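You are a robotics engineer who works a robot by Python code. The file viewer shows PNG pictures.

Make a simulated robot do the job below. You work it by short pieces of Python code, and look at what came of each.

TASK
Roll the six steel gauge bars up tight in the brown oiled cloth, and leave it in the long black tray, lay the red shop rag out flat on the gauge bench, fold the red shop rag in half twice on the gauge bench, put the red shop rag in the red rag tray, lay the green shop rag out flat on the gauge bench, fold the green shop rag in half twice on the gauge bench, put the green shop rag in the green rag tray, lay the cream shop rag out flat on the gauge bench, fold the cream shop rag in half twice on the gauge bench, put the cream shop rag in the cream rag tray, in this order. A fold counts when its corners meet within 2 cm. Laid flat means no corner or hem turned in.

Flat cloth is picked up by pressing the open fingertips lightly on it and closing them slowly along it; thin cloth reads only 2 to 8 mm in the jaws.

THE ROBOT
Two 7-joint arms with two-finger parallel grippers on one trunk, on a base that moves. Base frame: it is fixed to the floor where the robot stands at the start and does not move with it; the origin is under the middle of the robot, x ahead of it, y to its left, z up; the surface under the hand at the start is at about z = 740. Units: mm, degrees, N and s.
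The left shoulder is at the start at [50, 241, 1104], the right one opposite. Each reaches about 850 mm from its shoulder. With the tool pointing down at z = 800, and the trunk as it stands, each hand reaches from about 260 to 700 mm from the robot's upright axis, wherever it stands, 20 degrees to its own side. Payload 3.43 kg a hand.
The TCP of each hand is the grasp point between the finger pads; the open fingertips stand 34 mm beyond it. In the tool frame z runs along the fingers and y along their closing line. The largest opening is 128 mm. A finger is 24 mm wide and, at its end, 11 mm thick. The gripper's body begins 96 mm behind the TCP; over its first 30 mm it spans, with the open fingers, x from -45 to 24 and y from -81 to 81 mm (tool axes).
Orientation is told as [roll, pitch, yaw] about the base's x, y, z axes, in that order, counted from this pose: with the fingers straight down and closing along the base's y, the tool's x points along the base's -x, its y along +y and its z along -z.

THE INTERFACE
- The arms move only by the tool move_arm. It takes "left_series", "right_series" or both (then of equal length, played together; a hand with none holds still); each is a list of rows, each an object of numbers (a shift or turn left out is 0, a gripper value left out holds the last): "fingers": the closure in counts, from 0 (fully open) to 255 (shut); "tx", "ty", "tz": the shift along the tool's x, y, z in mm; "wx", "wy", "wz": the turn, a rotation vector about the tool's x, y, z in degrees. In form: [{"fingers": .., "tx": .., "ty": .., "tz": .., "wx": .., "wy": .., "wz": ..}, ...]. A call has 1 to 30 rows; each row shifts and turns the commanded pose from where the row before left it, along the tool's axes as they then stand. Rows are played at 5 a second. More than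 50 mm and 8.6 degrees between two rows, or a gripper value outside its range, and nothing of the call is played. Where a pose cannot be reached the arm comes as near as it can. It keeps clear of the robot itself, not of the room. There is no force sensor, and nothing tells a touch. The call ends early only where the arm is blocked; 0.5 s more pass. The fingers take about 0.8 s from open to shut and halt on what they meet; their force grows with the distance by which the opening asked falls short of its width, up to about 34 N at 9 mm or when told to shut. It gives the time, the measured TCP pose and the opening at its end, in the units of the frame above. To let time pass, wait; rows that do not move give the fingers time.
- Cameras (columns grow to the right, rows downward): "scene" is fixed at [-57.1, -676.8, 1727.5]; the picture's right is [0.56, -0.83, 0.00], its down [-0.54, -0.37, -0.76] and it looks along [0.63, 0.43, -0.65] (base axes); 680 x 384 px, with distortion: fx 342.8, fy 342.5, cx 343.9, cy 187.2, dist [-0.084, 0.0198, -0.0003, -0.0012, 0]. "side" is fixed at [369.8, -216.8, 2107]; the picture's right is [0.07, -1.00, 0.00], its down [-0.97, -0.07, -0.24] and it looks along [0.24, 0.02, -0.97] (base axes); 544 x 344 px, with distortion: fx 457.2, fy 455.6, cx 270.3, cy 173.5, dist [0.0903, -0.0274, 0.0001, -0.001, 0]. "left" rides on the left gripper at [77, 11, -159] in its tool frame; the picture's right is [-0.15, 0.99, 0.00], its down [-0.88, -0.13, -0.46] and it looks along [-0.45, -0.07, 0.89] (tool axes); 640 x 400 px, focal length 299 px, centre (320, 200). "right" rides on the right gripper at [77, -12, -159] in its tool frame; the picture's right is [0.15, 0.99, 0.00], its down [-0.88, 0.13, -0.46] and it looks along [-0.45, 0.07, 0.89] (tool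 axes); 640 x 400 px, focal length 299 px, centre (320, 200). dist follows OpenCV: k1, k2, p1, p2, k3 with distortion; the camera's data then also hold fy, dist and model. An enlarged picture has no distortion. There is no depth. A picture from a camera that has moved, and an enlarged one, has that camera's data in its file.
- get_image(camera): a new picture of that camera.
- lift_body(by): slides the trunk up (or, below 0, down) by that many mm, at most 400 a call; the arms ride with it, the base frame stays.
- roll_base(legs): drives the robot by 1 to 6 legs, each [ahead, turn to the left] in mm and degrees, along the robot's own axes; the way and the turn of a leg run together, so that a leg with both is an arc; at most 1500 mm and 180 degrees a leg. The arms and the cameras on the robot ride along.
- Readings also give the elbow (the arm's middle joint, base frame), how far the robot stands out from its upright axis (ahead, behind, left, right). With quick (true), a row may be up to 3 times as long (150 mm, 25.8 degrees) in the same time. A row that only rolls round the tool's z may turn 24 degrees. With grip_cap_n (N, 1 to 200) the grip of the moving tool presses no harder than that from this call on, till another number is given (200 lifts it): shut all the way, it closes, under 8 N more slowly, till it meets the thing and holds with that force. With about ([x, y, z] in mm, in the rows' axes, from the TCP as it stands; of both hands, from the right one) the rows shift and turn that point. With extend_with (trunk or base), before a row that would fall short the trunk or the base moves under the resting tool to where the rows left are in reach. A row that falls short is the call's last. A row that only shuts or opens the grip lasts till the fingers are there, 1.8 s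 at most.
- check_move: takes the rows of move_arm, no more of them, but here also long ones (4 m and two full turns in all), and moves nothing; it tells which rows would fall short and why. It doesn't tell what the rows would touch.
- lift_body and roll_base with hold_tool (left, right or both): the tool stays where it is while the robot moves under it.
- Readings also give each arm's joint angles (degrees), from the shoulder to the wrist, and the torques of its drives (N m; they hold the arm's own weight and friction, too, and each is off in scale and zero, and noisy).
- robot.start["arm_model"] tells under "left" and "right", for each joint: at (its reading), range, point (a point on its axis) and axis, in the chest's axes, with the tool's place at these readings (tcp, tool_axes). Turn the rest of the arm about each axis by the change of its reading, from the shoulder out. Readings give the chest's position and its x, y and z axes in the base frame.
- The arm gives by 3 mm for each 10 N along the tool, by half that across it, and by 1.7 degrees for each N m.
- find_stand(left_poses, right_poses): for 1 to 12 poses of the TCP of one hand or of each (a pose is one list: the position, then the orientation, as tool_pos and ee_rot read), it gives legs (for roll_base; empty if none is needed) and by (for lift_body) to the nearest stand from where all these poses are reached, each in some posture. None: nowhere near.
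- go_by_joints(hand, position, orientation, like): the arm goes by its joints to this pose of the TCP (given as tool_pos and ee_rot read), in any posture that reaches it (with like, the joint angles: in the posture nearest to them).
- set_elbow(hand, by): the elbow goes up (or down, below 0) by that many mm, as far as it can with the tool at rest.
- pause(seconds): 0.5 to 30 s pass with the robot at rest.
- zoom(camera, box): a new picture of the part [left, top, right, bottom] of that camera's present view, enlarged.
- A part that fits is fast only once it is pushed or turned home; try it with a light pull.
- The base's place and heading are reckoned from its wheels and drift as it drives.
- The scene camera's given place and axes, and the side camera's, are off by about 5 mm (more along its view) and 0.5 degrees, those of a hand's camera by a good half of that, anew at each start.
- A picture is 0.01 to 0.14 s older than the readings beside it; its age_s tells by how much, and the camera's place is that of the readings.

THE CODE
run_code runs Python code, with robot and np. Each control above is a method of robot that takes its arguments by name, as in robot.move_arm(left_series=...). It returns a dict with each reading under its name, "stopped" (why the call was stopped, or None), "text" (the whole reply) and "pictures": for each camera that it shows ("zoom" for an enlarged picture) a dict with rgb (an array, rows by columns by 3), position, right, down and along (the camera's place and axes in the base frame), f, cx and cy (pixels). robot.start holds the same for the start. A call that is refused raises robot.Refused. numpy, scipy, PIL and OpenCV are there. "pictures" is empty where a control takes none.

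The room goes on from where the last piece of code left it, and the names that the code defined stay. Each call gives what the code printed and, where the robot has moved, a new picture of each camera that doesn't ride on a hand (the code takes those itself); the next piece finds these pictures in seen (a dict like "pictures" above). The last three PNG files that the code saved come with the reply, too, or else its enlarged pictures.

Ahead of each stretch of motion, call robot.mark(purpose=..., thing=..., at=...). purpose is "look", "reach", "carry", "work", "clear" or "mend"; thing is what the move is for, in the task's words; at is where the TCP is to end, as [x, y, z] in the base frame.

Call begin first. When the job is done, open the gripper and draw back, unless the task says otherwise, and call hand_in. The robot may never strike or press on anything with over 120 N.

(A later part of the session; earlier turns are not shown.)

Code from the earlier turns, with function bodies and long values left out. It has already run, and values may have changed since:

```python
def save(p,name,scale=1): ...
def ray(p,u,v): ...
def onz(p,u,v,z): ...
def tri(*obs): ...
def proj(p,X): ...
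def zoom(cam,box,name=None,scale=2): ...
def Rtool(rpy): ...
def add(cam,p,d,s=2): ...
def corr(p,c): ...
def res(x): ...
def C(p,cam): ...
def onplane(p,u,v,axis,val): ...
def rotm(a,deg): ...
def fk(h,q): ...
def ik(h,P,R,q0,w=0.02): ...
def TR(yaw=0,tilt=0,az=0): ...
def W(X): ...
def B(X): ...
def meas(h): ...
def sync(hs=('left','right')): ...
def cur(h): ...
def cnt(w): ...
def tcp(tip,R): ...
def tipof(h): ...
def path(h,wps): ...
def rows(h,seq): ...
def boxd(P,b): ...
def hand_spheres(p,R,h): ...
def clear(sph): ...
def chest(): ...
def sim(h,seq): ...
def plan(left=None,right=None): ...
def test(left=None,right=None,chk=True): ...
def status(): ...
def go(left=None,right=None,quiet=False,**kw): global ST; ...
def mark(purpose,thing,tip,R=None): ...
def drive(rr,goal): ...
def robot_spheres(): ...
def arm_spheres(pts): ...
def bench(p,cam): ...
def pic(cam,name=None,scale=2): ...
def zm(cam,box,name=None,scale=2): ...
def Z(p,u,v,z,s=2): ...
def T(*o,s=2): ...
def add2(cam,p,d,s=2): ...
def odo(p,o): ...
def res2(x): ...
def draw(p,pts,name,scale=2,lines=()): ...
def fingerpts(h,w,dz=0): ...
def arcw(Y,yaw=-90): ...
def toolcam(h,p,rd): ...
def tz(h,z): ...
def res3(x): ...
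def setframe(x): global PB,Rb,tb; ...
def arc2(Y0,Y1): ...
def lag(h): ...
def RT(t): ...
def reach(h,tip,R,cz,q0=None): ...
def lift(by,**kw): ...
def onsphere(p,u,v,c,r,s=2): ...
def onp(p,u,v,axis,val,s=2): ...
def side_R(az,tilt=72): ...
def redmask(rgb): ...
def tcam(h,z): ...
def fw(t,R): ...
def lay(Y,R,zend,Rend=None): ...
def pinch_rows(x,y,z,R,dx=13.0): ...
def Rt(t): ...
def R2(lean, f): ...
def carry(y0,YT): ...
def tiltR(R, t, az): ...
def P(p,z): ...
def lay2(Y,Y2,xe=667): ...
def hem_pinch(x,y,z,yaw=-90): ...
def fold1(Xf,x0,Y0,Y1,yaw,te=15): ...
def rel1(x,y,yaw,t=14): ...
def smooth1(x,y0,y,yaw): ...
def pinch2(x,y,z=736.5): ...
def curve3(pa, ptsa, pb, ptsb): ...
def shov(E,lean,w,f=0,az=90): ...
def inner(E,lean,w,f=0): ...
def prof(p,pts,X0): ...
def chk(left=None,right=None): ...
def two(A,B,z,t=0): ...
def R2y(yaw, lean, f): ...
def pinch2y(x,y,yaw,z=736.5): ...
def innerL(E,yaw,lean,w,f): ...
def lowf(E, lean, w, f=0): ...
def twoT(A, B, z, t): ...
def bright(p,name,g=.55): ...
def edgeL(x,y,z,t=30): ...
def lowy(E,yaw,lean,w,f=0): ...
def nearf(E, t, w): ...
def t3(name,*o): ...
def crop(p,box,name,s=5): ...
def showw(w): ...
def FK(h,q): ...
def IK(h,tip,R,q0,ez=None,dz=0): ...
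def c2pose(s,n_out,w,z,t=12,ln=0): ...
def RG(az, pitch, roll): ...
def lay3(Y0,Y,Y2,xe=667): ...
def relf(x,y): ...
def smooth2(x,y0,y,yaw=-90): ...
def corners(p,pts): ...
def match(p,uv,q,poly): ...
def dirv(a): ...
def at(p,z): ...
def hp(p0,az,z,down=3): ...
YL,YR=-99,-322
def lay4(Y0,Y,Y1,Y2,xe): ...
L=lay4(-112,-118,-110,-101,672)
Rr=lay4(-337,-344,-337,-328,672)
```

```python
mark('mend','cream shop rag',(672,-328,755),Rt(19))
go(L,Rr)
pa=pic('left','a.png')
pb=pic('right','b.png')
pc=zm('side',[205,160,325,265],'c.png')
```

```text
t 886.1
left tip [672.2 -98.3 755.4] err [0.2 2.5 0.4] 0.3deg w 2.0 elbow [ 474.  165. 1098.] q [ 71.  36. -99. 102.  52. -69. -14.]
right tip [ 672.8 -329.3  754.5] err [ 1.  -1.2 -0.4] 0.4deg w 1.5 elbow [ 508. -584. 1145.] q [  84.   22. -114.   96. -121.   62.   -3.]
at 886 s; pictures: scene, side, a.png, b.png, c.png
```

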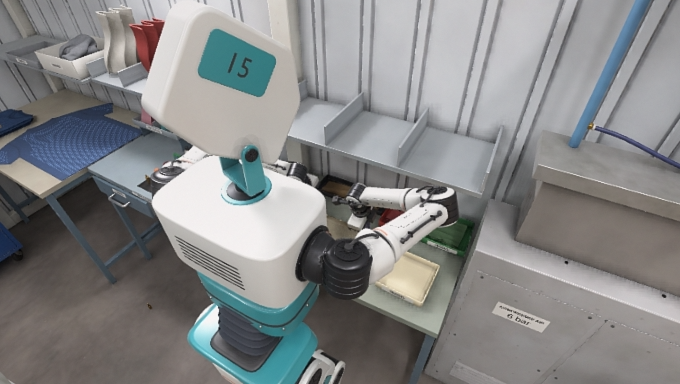

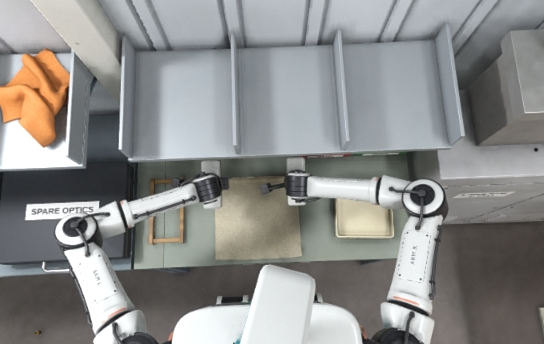

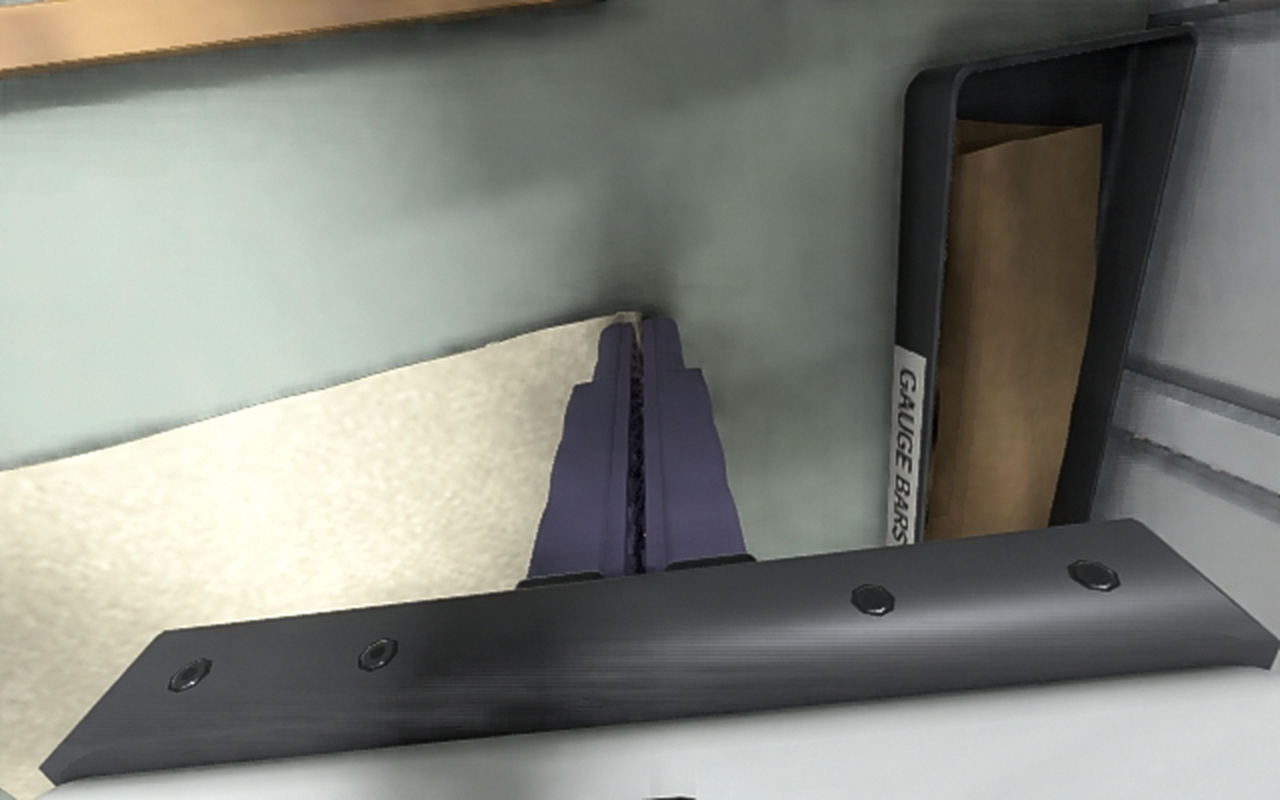

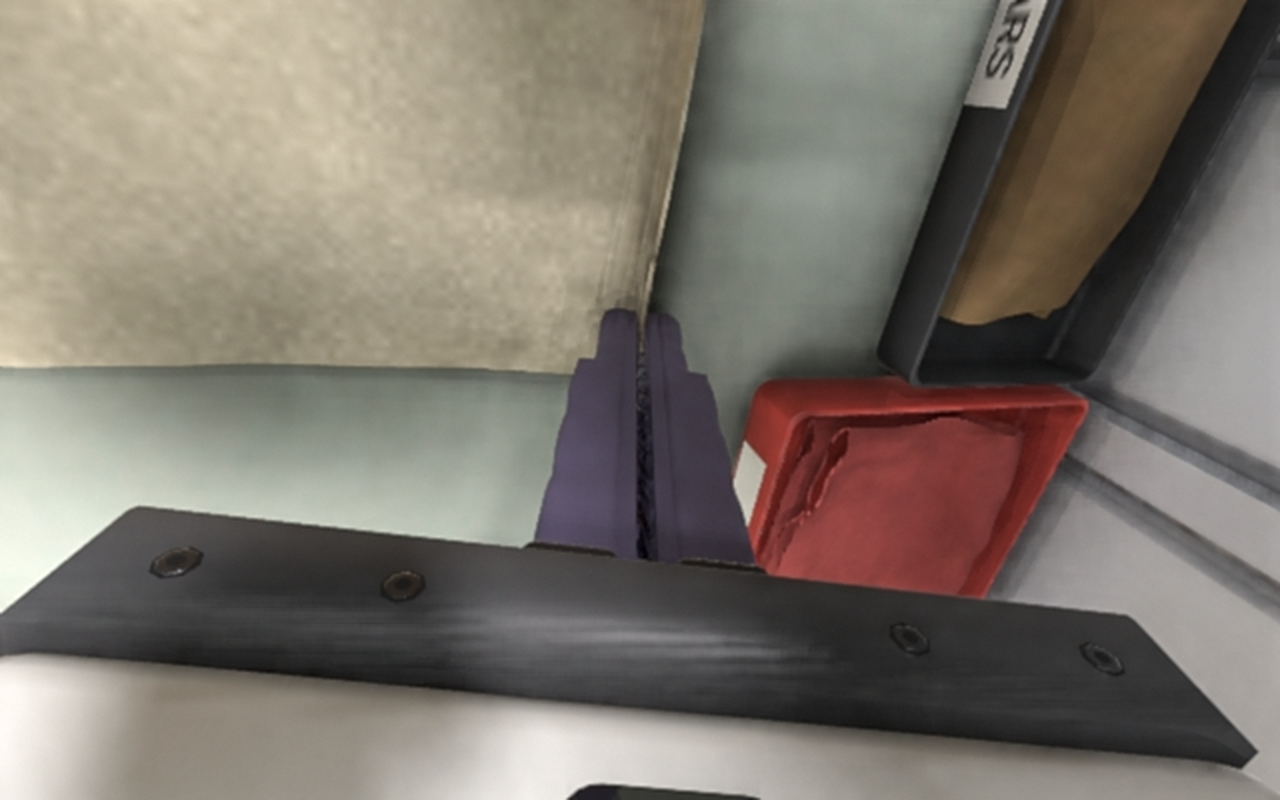

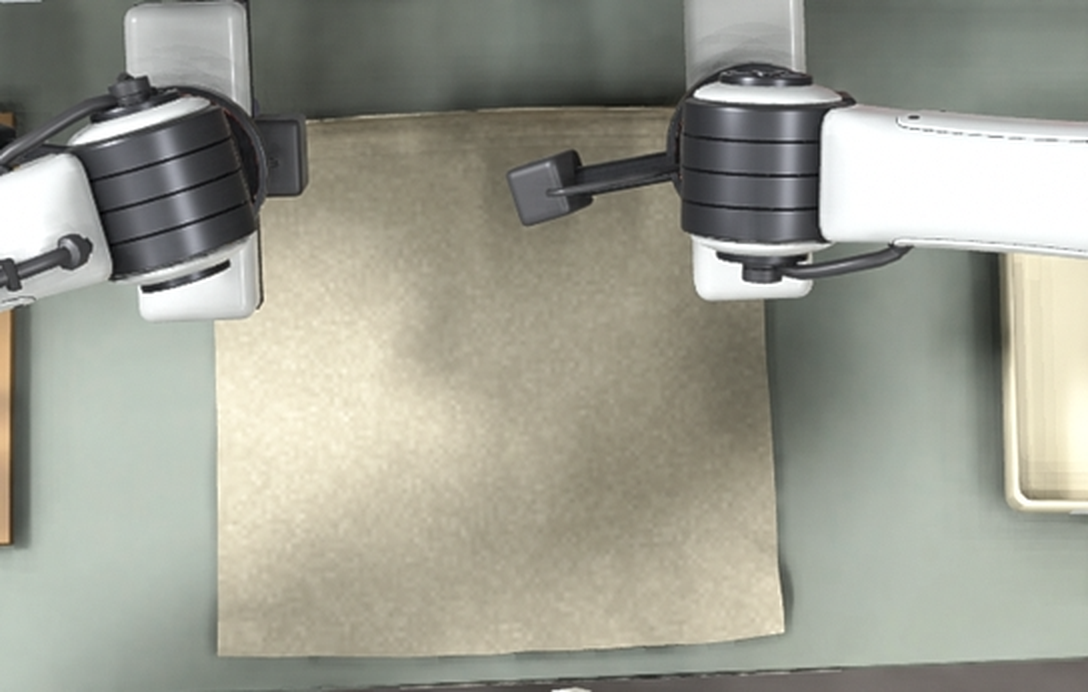

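```python
for uv in [(218,655),(784,632),(500,654),(216,400),(768,400)]: print(Z(pc,*uv,742).round(1))
print(Z(pa,640,312,755).round(1),Z(pa,300,395,742).round(1),Z(pb,575,374,745).round(1),Z(pb,200,365,742).round(1))
```

```text
[430.1 -88.4 742. ]
[ 430.9 -344.3  742. ]
[ 425.9 -215.7  742. ]
[545.9 -88.4 742. ]
[ 536.5 -342.5  742. ]
[673.5 -84.5 755. ] [562.5 -87.9 742. ] [ 653. -344.  745.] [ 540.2 -341.4  742. ]
at 886 s; pictures: none, as the robot has not moved
```

```python
def foldback(Y,Xn):
    return [((694,Y,755),Rt(19),3),((688,Y,778),Rt(19),2),((660,Y,806),Rt(17),2),((Xn+135,Y,826),Rt(6),4),((Xn+100,Y,800),Rt(-3),3),((Xn+72,Y,774),Rt(-11),3),((Xn+52,Y,762),Rt(-15),3)]
L=foldback(-102.5,452);Rr=foldback(-328,453)
test(L,Rr)
```

```text
sim left ik err 0.0 clearance (25, 'shelf', 8, 7) q end [ 70.  37. -96. 105.  84. -83. -20.] j4 97.0 114.0 |j6| 83.0 |j7| 20.0
 sim right ik err 0.0 clearance (24, 'shelf', 27, 5) q end [  81.   25. -110.  100.  -87.   73.  -17.] j4 92.0 109.0 |j6| 73.0 |j7| 17.0
  left 20 rows, max step 20.7 mm 3.0 deg
  right 20 rows, max step 20.7 mm 3.0 deg
  hand-hand gap (71, 1)
   every row is in reach
at 886 s; pictures: scene, side
```

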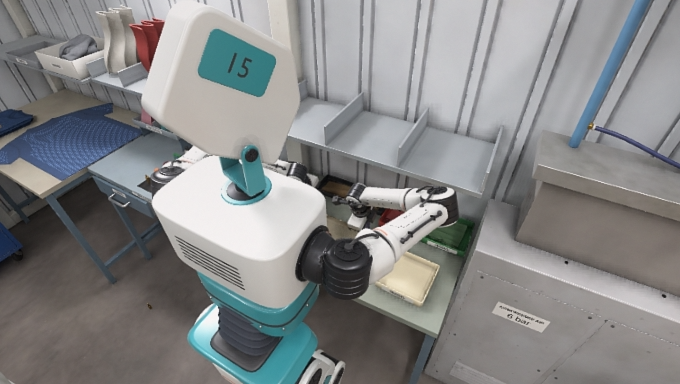

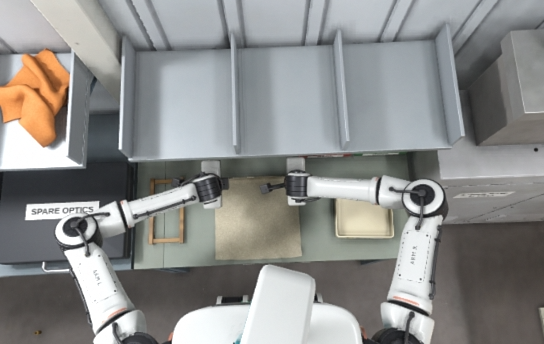

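```python
def foldback(Y,Xn):
    return [((694,Y,755),Rt(21),3),((688,Y,777),Rt(22),2),((658,Y,804),Rt(20),2),((Xn+135,Y,824),Rt(8),4),((Xn+100,Y,800),Rt(-2),3),((Xn+72,Y,774),Rt(-11),3),((Xn+52,Y,762),Rt(-15),3)]
L=foldback(-102.5,452);Rr=foldback(-328,453)
test(L,Rr,chk=False)
mark('work','cream shop rag',(480,-328,751),Rt(-15))
go(L,Rr)
pa=zm('left',[140,60,500,300],'a.png')
pb=zm('right',[140,0,500,240],'b.png')
pc=zm('side',[205,175,325,270],'c.png')
```

```text
sim left ik err 0.0 clearance (40, 'shelf', 8, 7) q end [ 70.  37. -96. 105.  84. -83. -20.] j4 98.0 116.0 |j6| 83.0 |j7| 20.0
 sim right ik err 0.0 clearance (36, 'shelf', 27, 5) q end [  81.   25. -109.  100.  -87.   73.  -17.] j4 94.0 111.0 |j6| 73.0 |j7| 17.0
  left 20 rows, max step 21.3 mm 3.3 deg
  right 20 rows, max step 21.3 mm 3.3 deg
  hand-hand gap (71, 1)
t 890.7
left tip [ 505.3 -100.3  762.4] err [1.2 1.9 0.4] 0.6deg w 2.0 elbow [ 465.  168. 1095.] q [ 70.  37. -96. 105.  83. -83. -20.]
right tip [ 505.3 -328.1  764. ] err [ 0.3 -0.1  2. ] 0.1deg w 1.5 elbow [ 500. -598. 1136.] q [  81.   25. -109.  100.  -88.   73.  -17.]
at 891 s; pictures: scene, side, a.png, b.png, c.png
```

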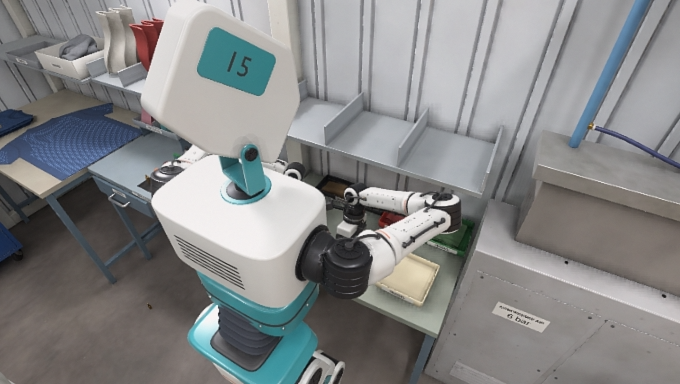

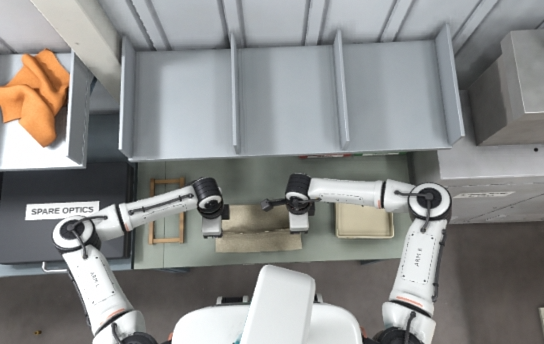

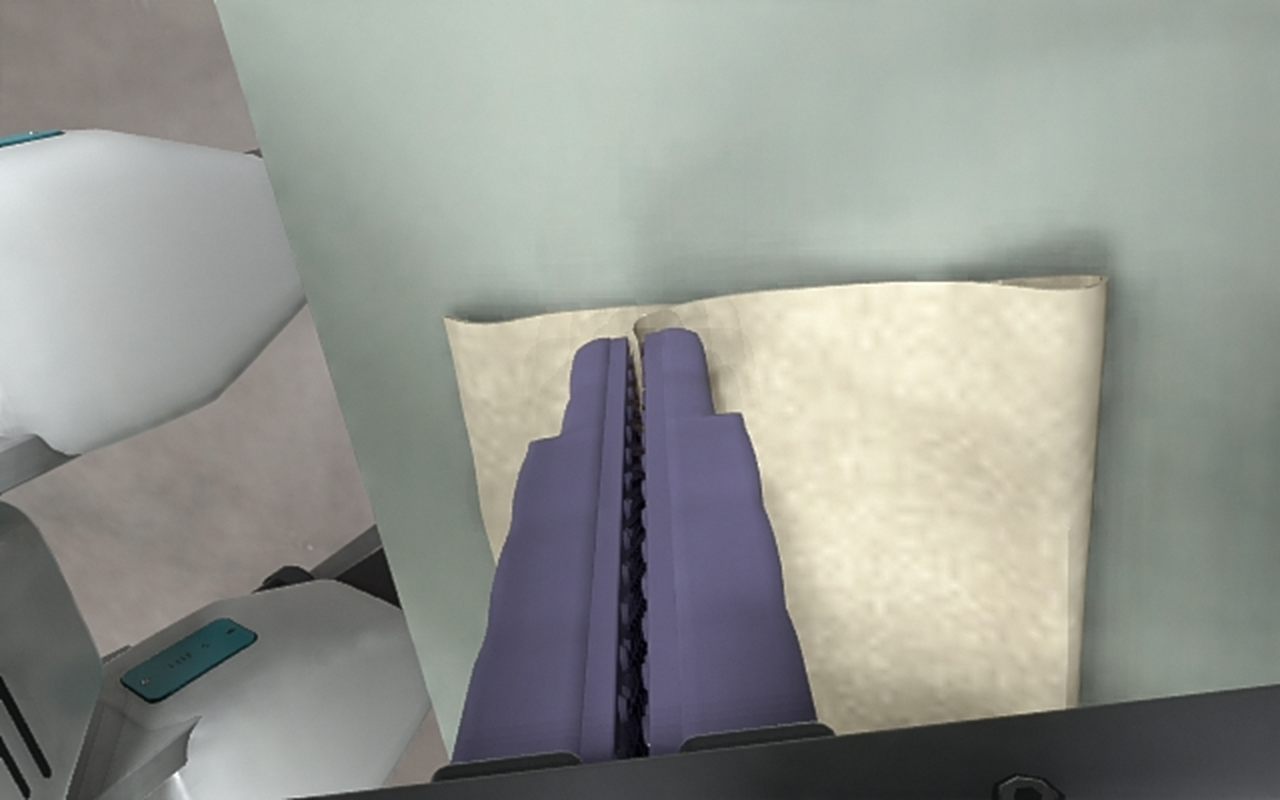

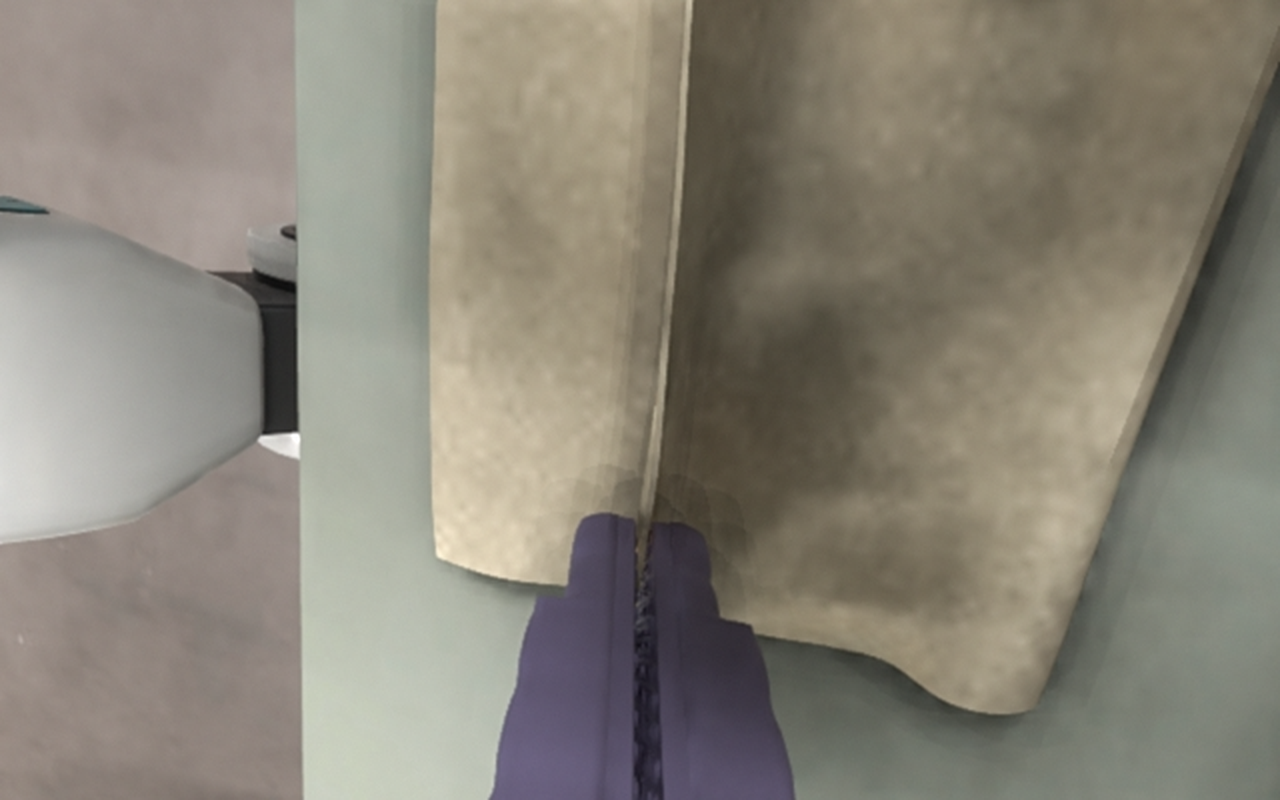

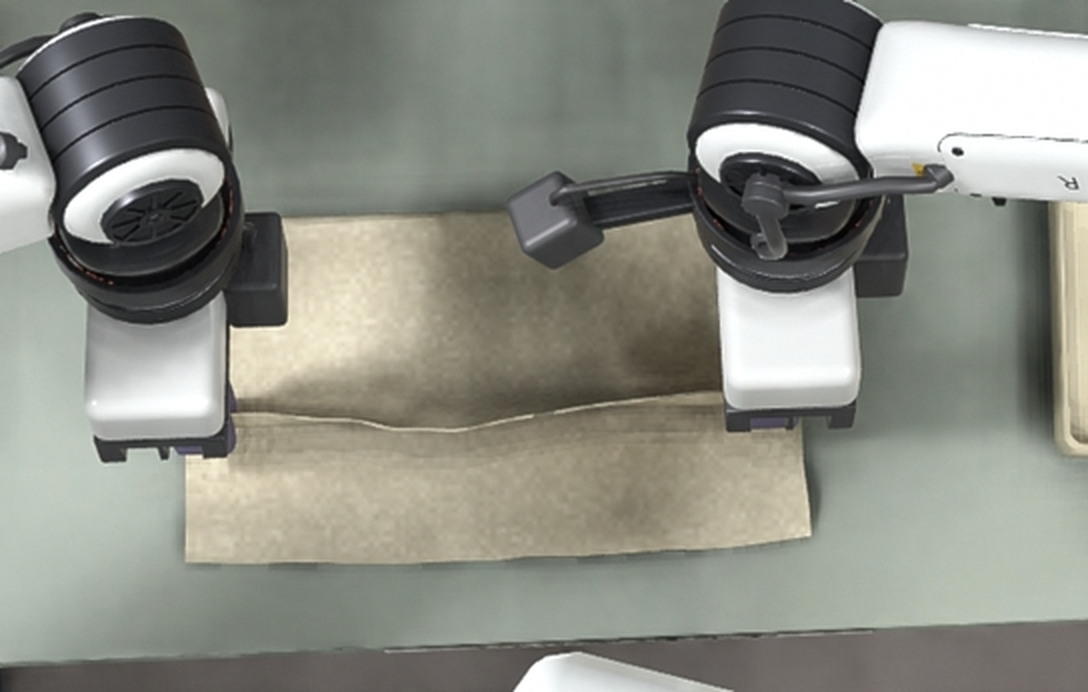

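```python
t3('cL',(pa,444,318),(pc,186,561));t3('cR',(pb,437,557),(pc,811,535))
print(Z(pa,444,318,744).round(1),Z(pb,437,557,744).round(1))
for z in (744,750,756): print(z,Z(pa,1105,278,z).round(1),Z(pa,900,283,z).round(1),Z(pb,1030,710,z).round(1),Z(pb,870,655,z).round(1),Z(pb,760,635,z).round(1),Z(pb,560,585,z).round(1))
print(Z(pc,440,212,748).round(1),Z(pc,440,562,742).round(1),Z(pc,440,430,772).round(1))
```

```text
cL [451.9 -89.7 741.8] [0. 0.]
cR [ 452.2 -345.   742.8] [1.2 1.2]
[453. -89. 744.] [ 452.  -343.5  744. ]
744 [593.6 -89.6 744. ] [555.8 -87.9 744. ] [ 591.1 -345.6  744. ] [ 555.4 -341.8  744. ] [ 530.9 -343.4  744. ] [ 483.1 -343.   744. ]
750 [592.8 -87.6 750. ] [556.1 -86.  750. ] [ 589.8 -342.9  750. ] [ 555.1 -339.2  750. ] [ 531.3 -340.7  750. ] [ 484.8 -340.4  750. ]
756 [591.9 -85.7 756. ] [556.3 -84.1 756. ] [ 588.4 -340.1  756. ] [ 554.7 -336.6  756. ] [ 531.6 -338.1  756. ] [ 486.6 -337.8  756. ]
[ 591.8 -197.8  748. ] [ 447.6 -193.7  742. ] [ 498.  -196.4  772. ]
at 891 s; pictures: none, as the robot has not moved
```

```python
def relback(x,y,dz=0):
    return [((x+7,y,754+dz),Rt(-14),3),((x,y,750.5+dz),Rt(-14),2),(None,None,1,12),((x-16,y,753+dz),Rt(-14),4,[20,27,34,34]),(None,None,2)]
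L=relback(482.5,-104,0);Rr=relback(483.5,-328.5,-1.5)
test(L,Rr,chk=False)
go(L,Rr)
pa=zm('left',[220,90,420,230],'a.png')
pb=zm('right',[220,40,420,240],'b.png')
pc=zm('side',[205,185,325,270],'c.png')
```

```text
sim left ik err 0.0 clearance (66, 'shelf', 8, 0) q end [ 68.  38. -97. 112.  79. -81. -14.] j4 105.0 112.0 |j6| 82.0 |j7| 20.0
 sim right ik err 0.0 clearance (56, 'shelf', 26, 0) q end [  80.   26. -111.  107.  -93.   70.   -9.] j4 101.0 107.0 |j6| 72.0 |j7| 16.0
  left 12 rows, max step 6.5 mm 0.3 deg
  right 12 rows, max step 6.8 mm 0.3 deg
  hand-hand gap (69, 2)
t 893.6
left tip [ 467.1 -101.9  752.9] err [ 0.6  1.8 -0.1] 0.5deg w 33.8 elbow [ 457.  177. 1091.] q [ 69.  39. -99. 113.  79. -80. -14.]
right tip [ 468.2 -329.4  753.1] err [ 0.8 -0.8  1.6] 0.3deg w 33.8 elbow [ 499. -603. 1131.] q [  80.   26. -112.  108.  -93.   70.   -9.]
at 894 s; pictures: scene, side, a.png, b.png, c.png
```

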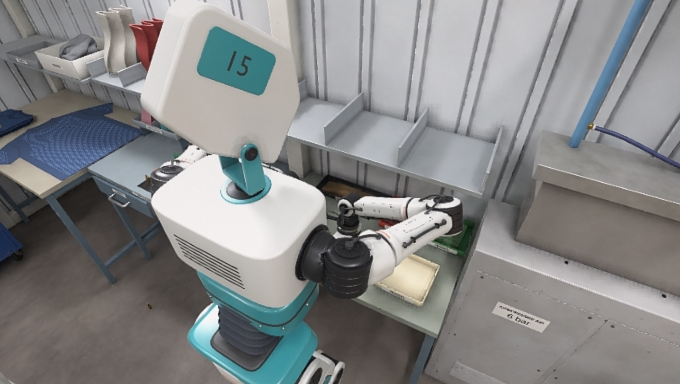

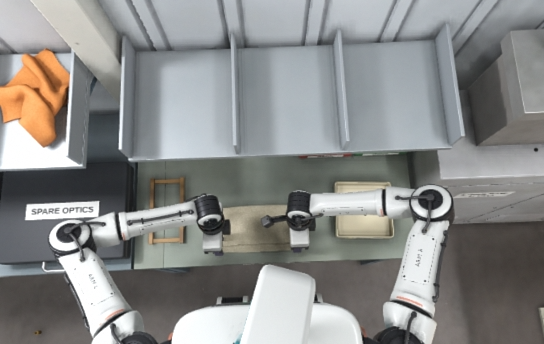

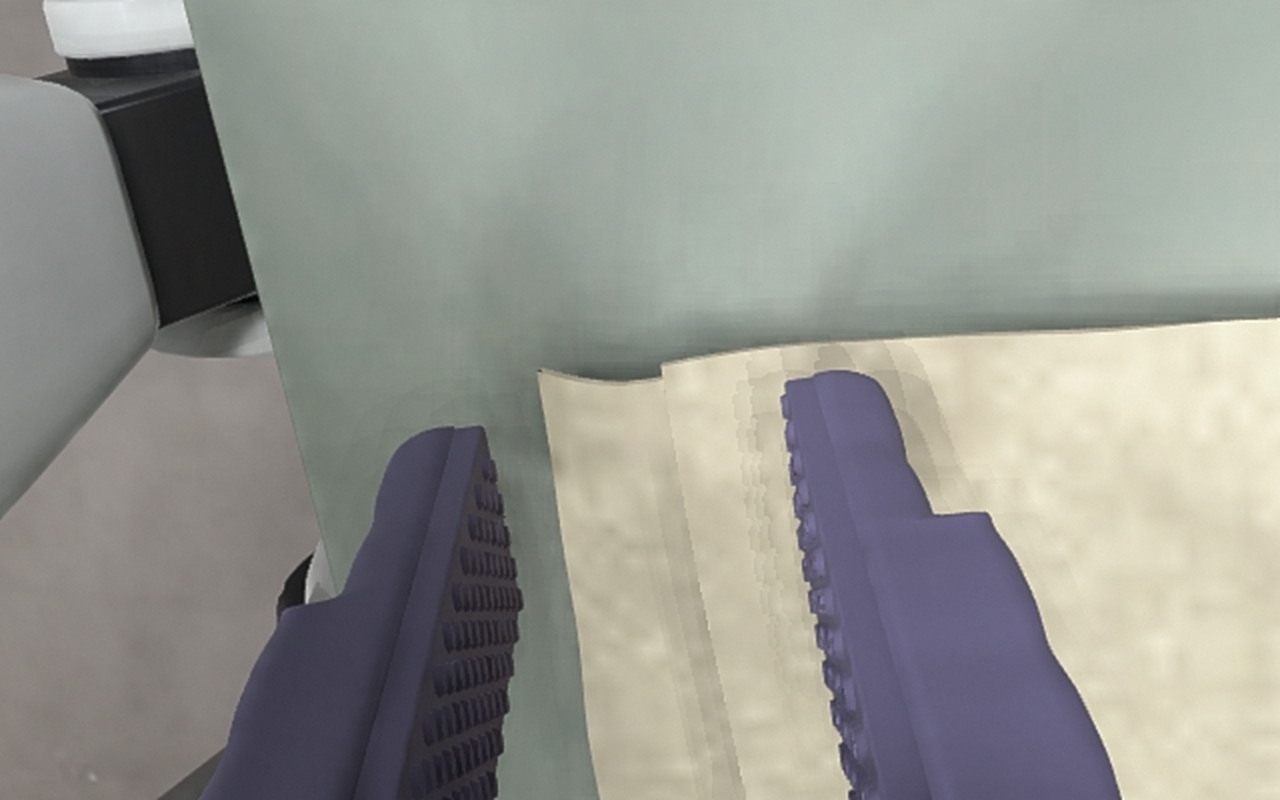

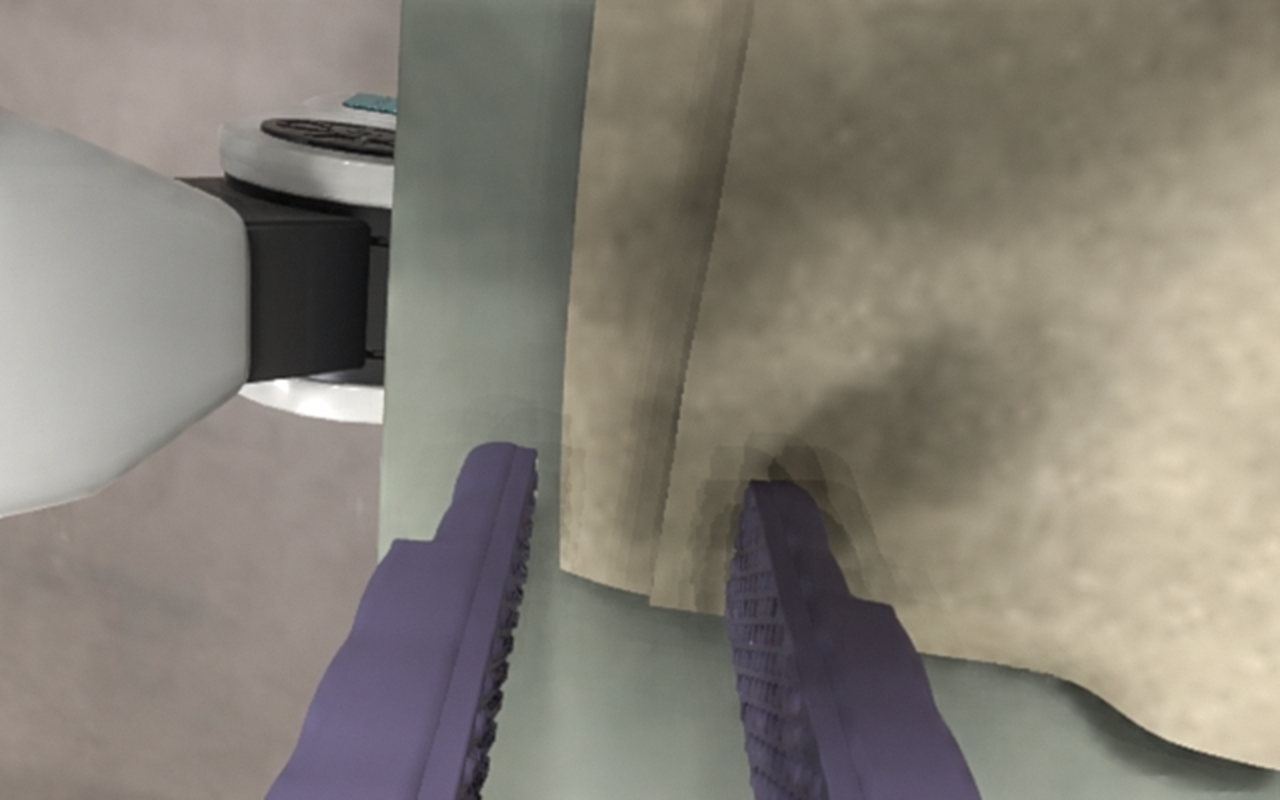

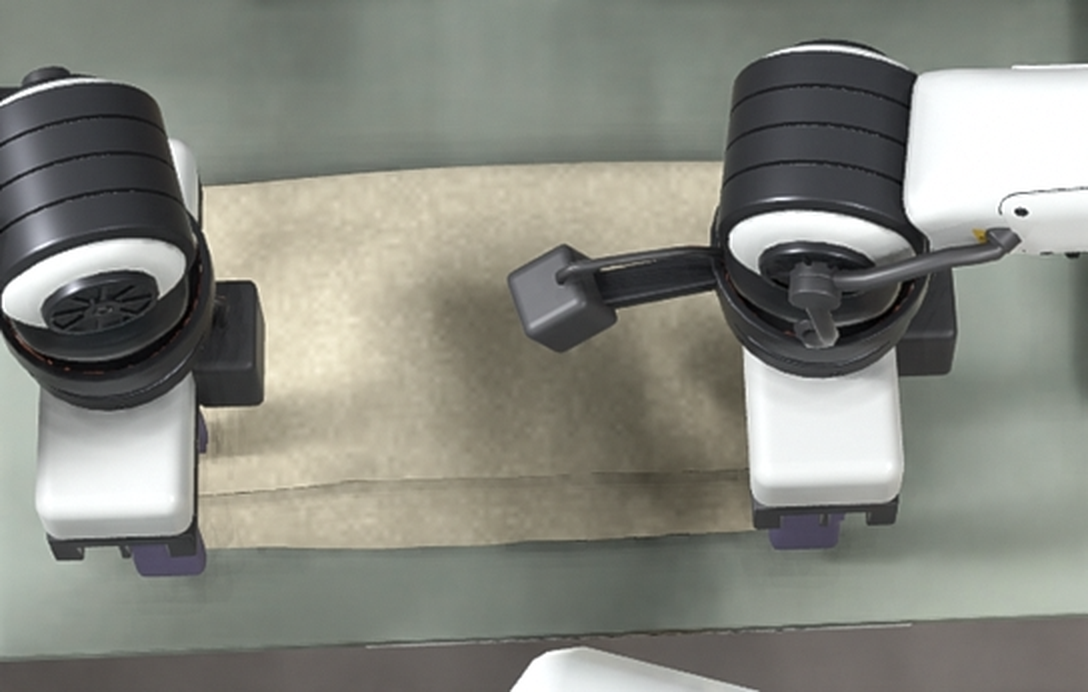

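```python
corners(pa,dict(tL=(661,364,744.5),bL=(538,370,743)));corners(pb,dict(tR=(650,605,744.5),bR=(560,569,743)))
L=[((466.5,-104,748.8),Rt(-14),2),((451,-105,748.8),Rt(-14),5)]
Rr=[((467.5,-328.5,747.3),Rt(-14),2),((452,-326.5,747.3),Rt(-14),5)]
test(L,Rr,chk=False)
go(L,Rr)
pa=zm('left',[220,90,560,300],'a.png')
pb=zm('right',[220,40,560,260],'b.png')
pc=zm('side',[205,185,325,270],'c.png')
```

```text
tL [468.7 -88.9 744.5] bL [452.4 -89.1 743. ] 
tR [ 470.2 -346.7  744.5] bR [ 452.  -344.6  743. ] 
 sim left ik err 0.0 clearance (97, 'shelf', 28, 0) q end [  68.   39. -100.  115.   78.  -79.  -12.] j4 112.0 115.0 |j6| 80.0 |j7| 14.0
 sim right ik err 0.0 clearance (78, 'shelf', 24, 0) q end [  79.   26. -113.  110.  -95.   69.   -6.] j4 107.0 110.0 |j6| 70.0 |j7| 9.0
  left 7 rows, max step 4.4 mm 0.0 deg
  right 7 rows, max step 4.4 mm 0.0 deg
  hand-hand gap (66, 6)
t 895.5
left tip [ 453.3 -101.8  749.1] err [2.2 2.9 0.4] 0.5deg w 33.8 elbow [ 452.  180. 1087.] q [  68.   39. -100.  115.   77.  -80.  -12.]
right tip [ 453.6 -326.5  749.5] err [1.5 0.1 2.3] 0.4deg w 34.0 elbow [ 497. -600. 1127.] q [  79.   26. -112.  110.  -95.   70.   -6.]
at 895 s; pictures: scene, side, a.png, b.png, c.png
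```

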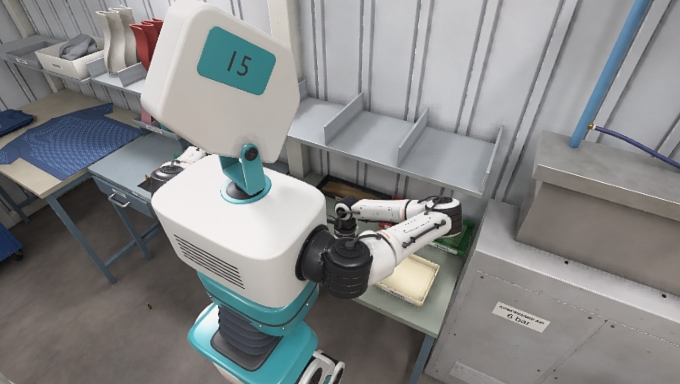

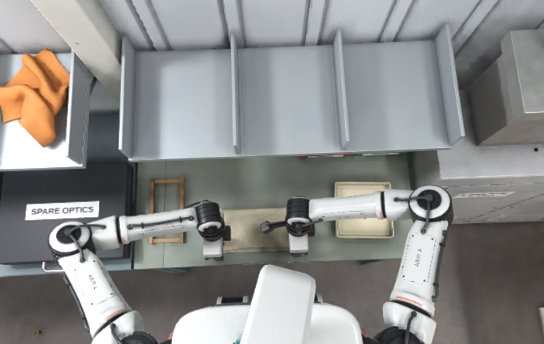

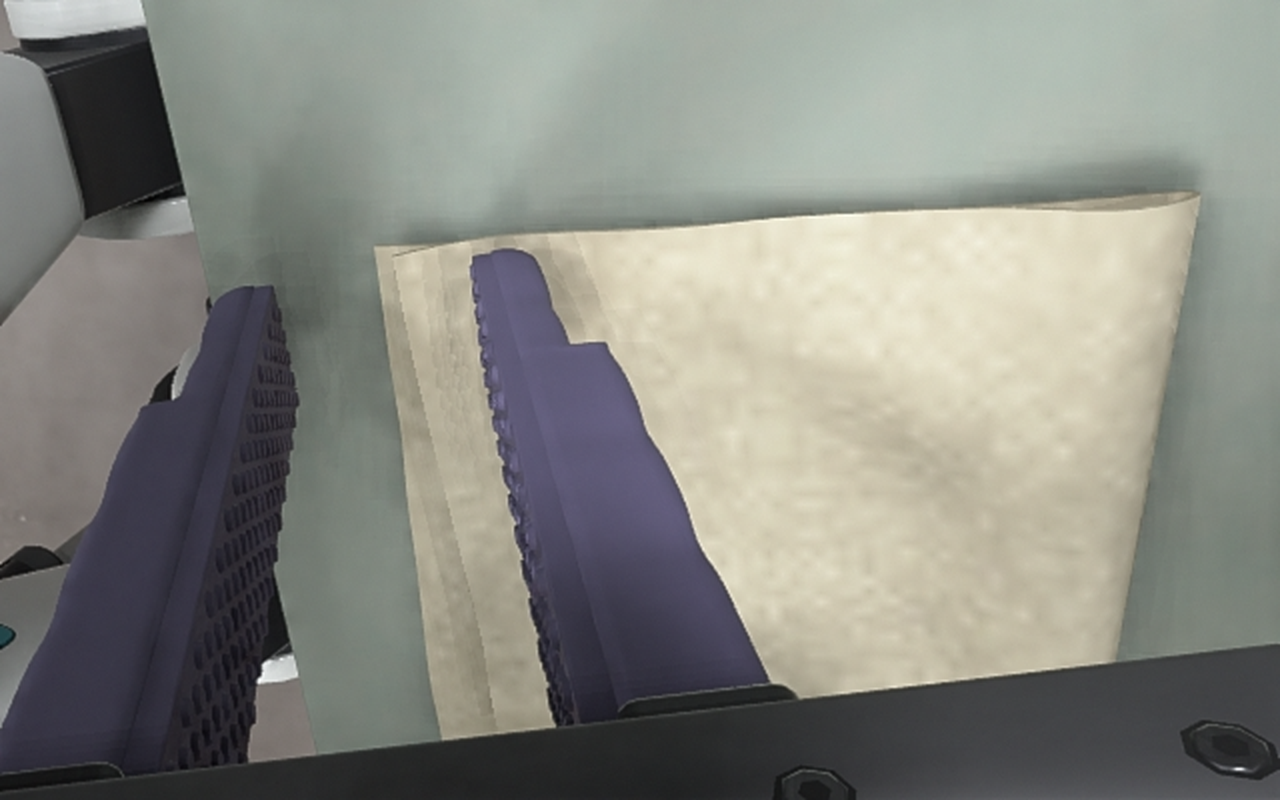

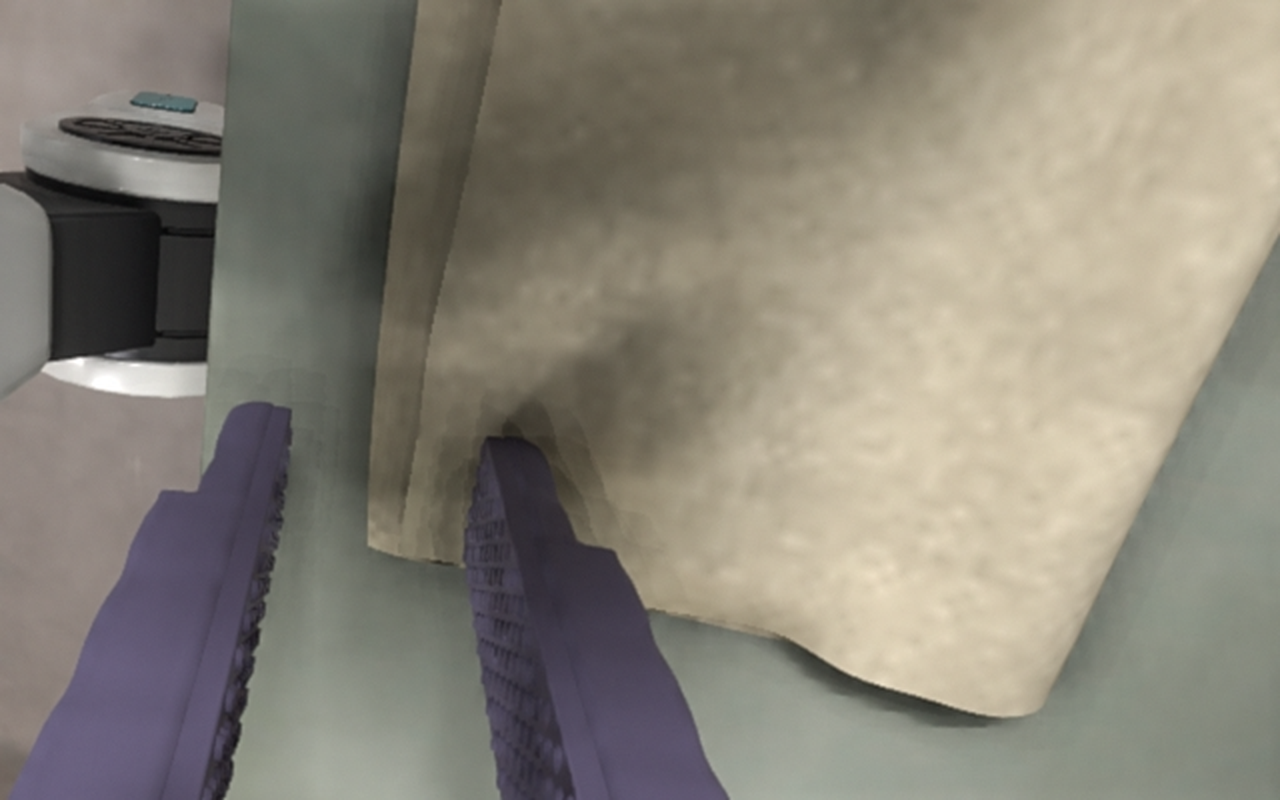

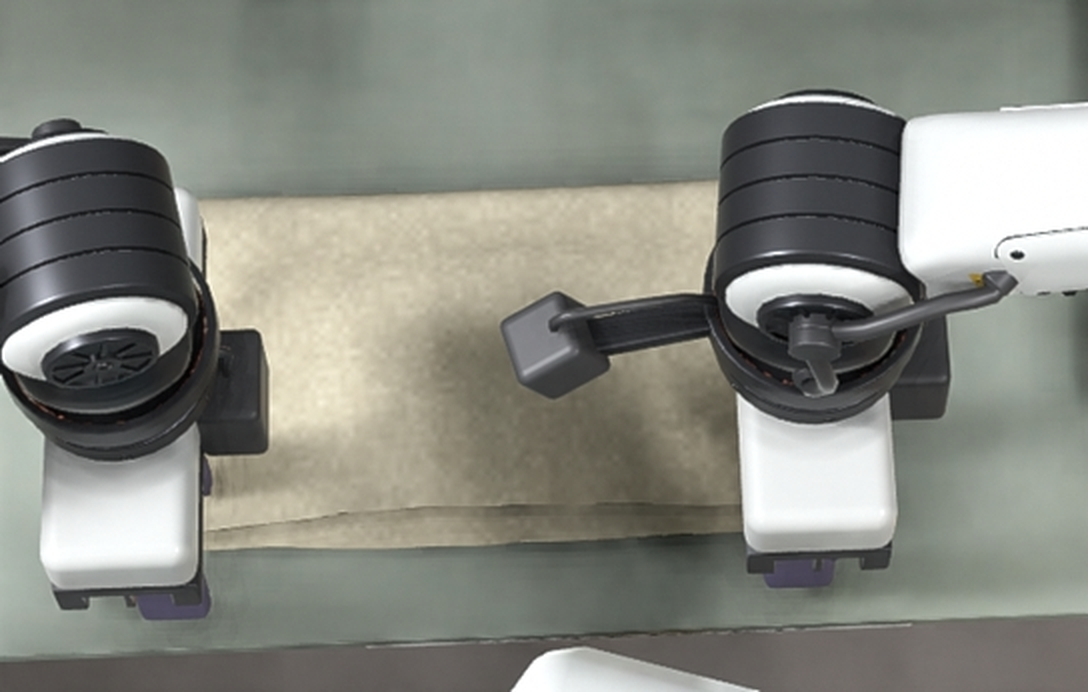

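```python
L=[((447.5,-104.5,748.8),Rt(-14),3),(None,None,1),((448.5,-104.5,764),Rt(-14),2),((500,-107,772),Rt(-14),3),((546,-108,768),Rt(-14),3)]
Rr=[((444.5,-326.5,747.3),Rt(-14),3),(None,None,1),((445.5,-326.5,763),Rt(-14),2),((500,-326,771),Rt(-14),3),((546,-326,767),Rt(-14),3)]
test(L,Rr,chk=False)
mark('work','cream shop rag',(546,-326,745),Rt(-14))
go(L,Rr)
pa=zm('left',[80,60,440,300],'a.png')
pb=zm('right',[80,20,440,260],'b.png')
pc=zm('side',[205,185,325,270],'c.png')
```

```text
sim left ik err 0.0 clearance (35, 'shelf', 28, 11) q end [ 72.  33. -95.  97.  86. -83. -26.] j4 97.0 117.0 |j6| 83.0 |j7| 26.0
 sim right ik err 0.0 clearance (26, 'shelf', 26, 11) q end [  81.   23. -108.   92.  -86.   74.  -23.] j4 92.0 113.0 |j6| 74.0 |j7| 23.0
  left 12 rows, max step 21.2 mm 0.0 deg
  right 12 rows, max step 22.5 mm 0.0 deg
  hand-hand gap (63, 10)
t 898.4
left tip [ 545.5 -104.4  768.7] err [-0.6  3.5  0.8] 0.3deg w 33.8 elbow [ 476.  152. 1101.] q [ 71.  33. -94.  97.  85. -84. -26.]
right tip [ 547.  -326.9  768.4] err [ 1.2 -0.7  1.4] 0.5deg w 33.8 elbow [ 504. -582. 1135.] q [  81.   22. -107.   91.  -86.   75.  -23.]
at 898 s; pictures: scene, side, a.png, b.png, c.png
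```

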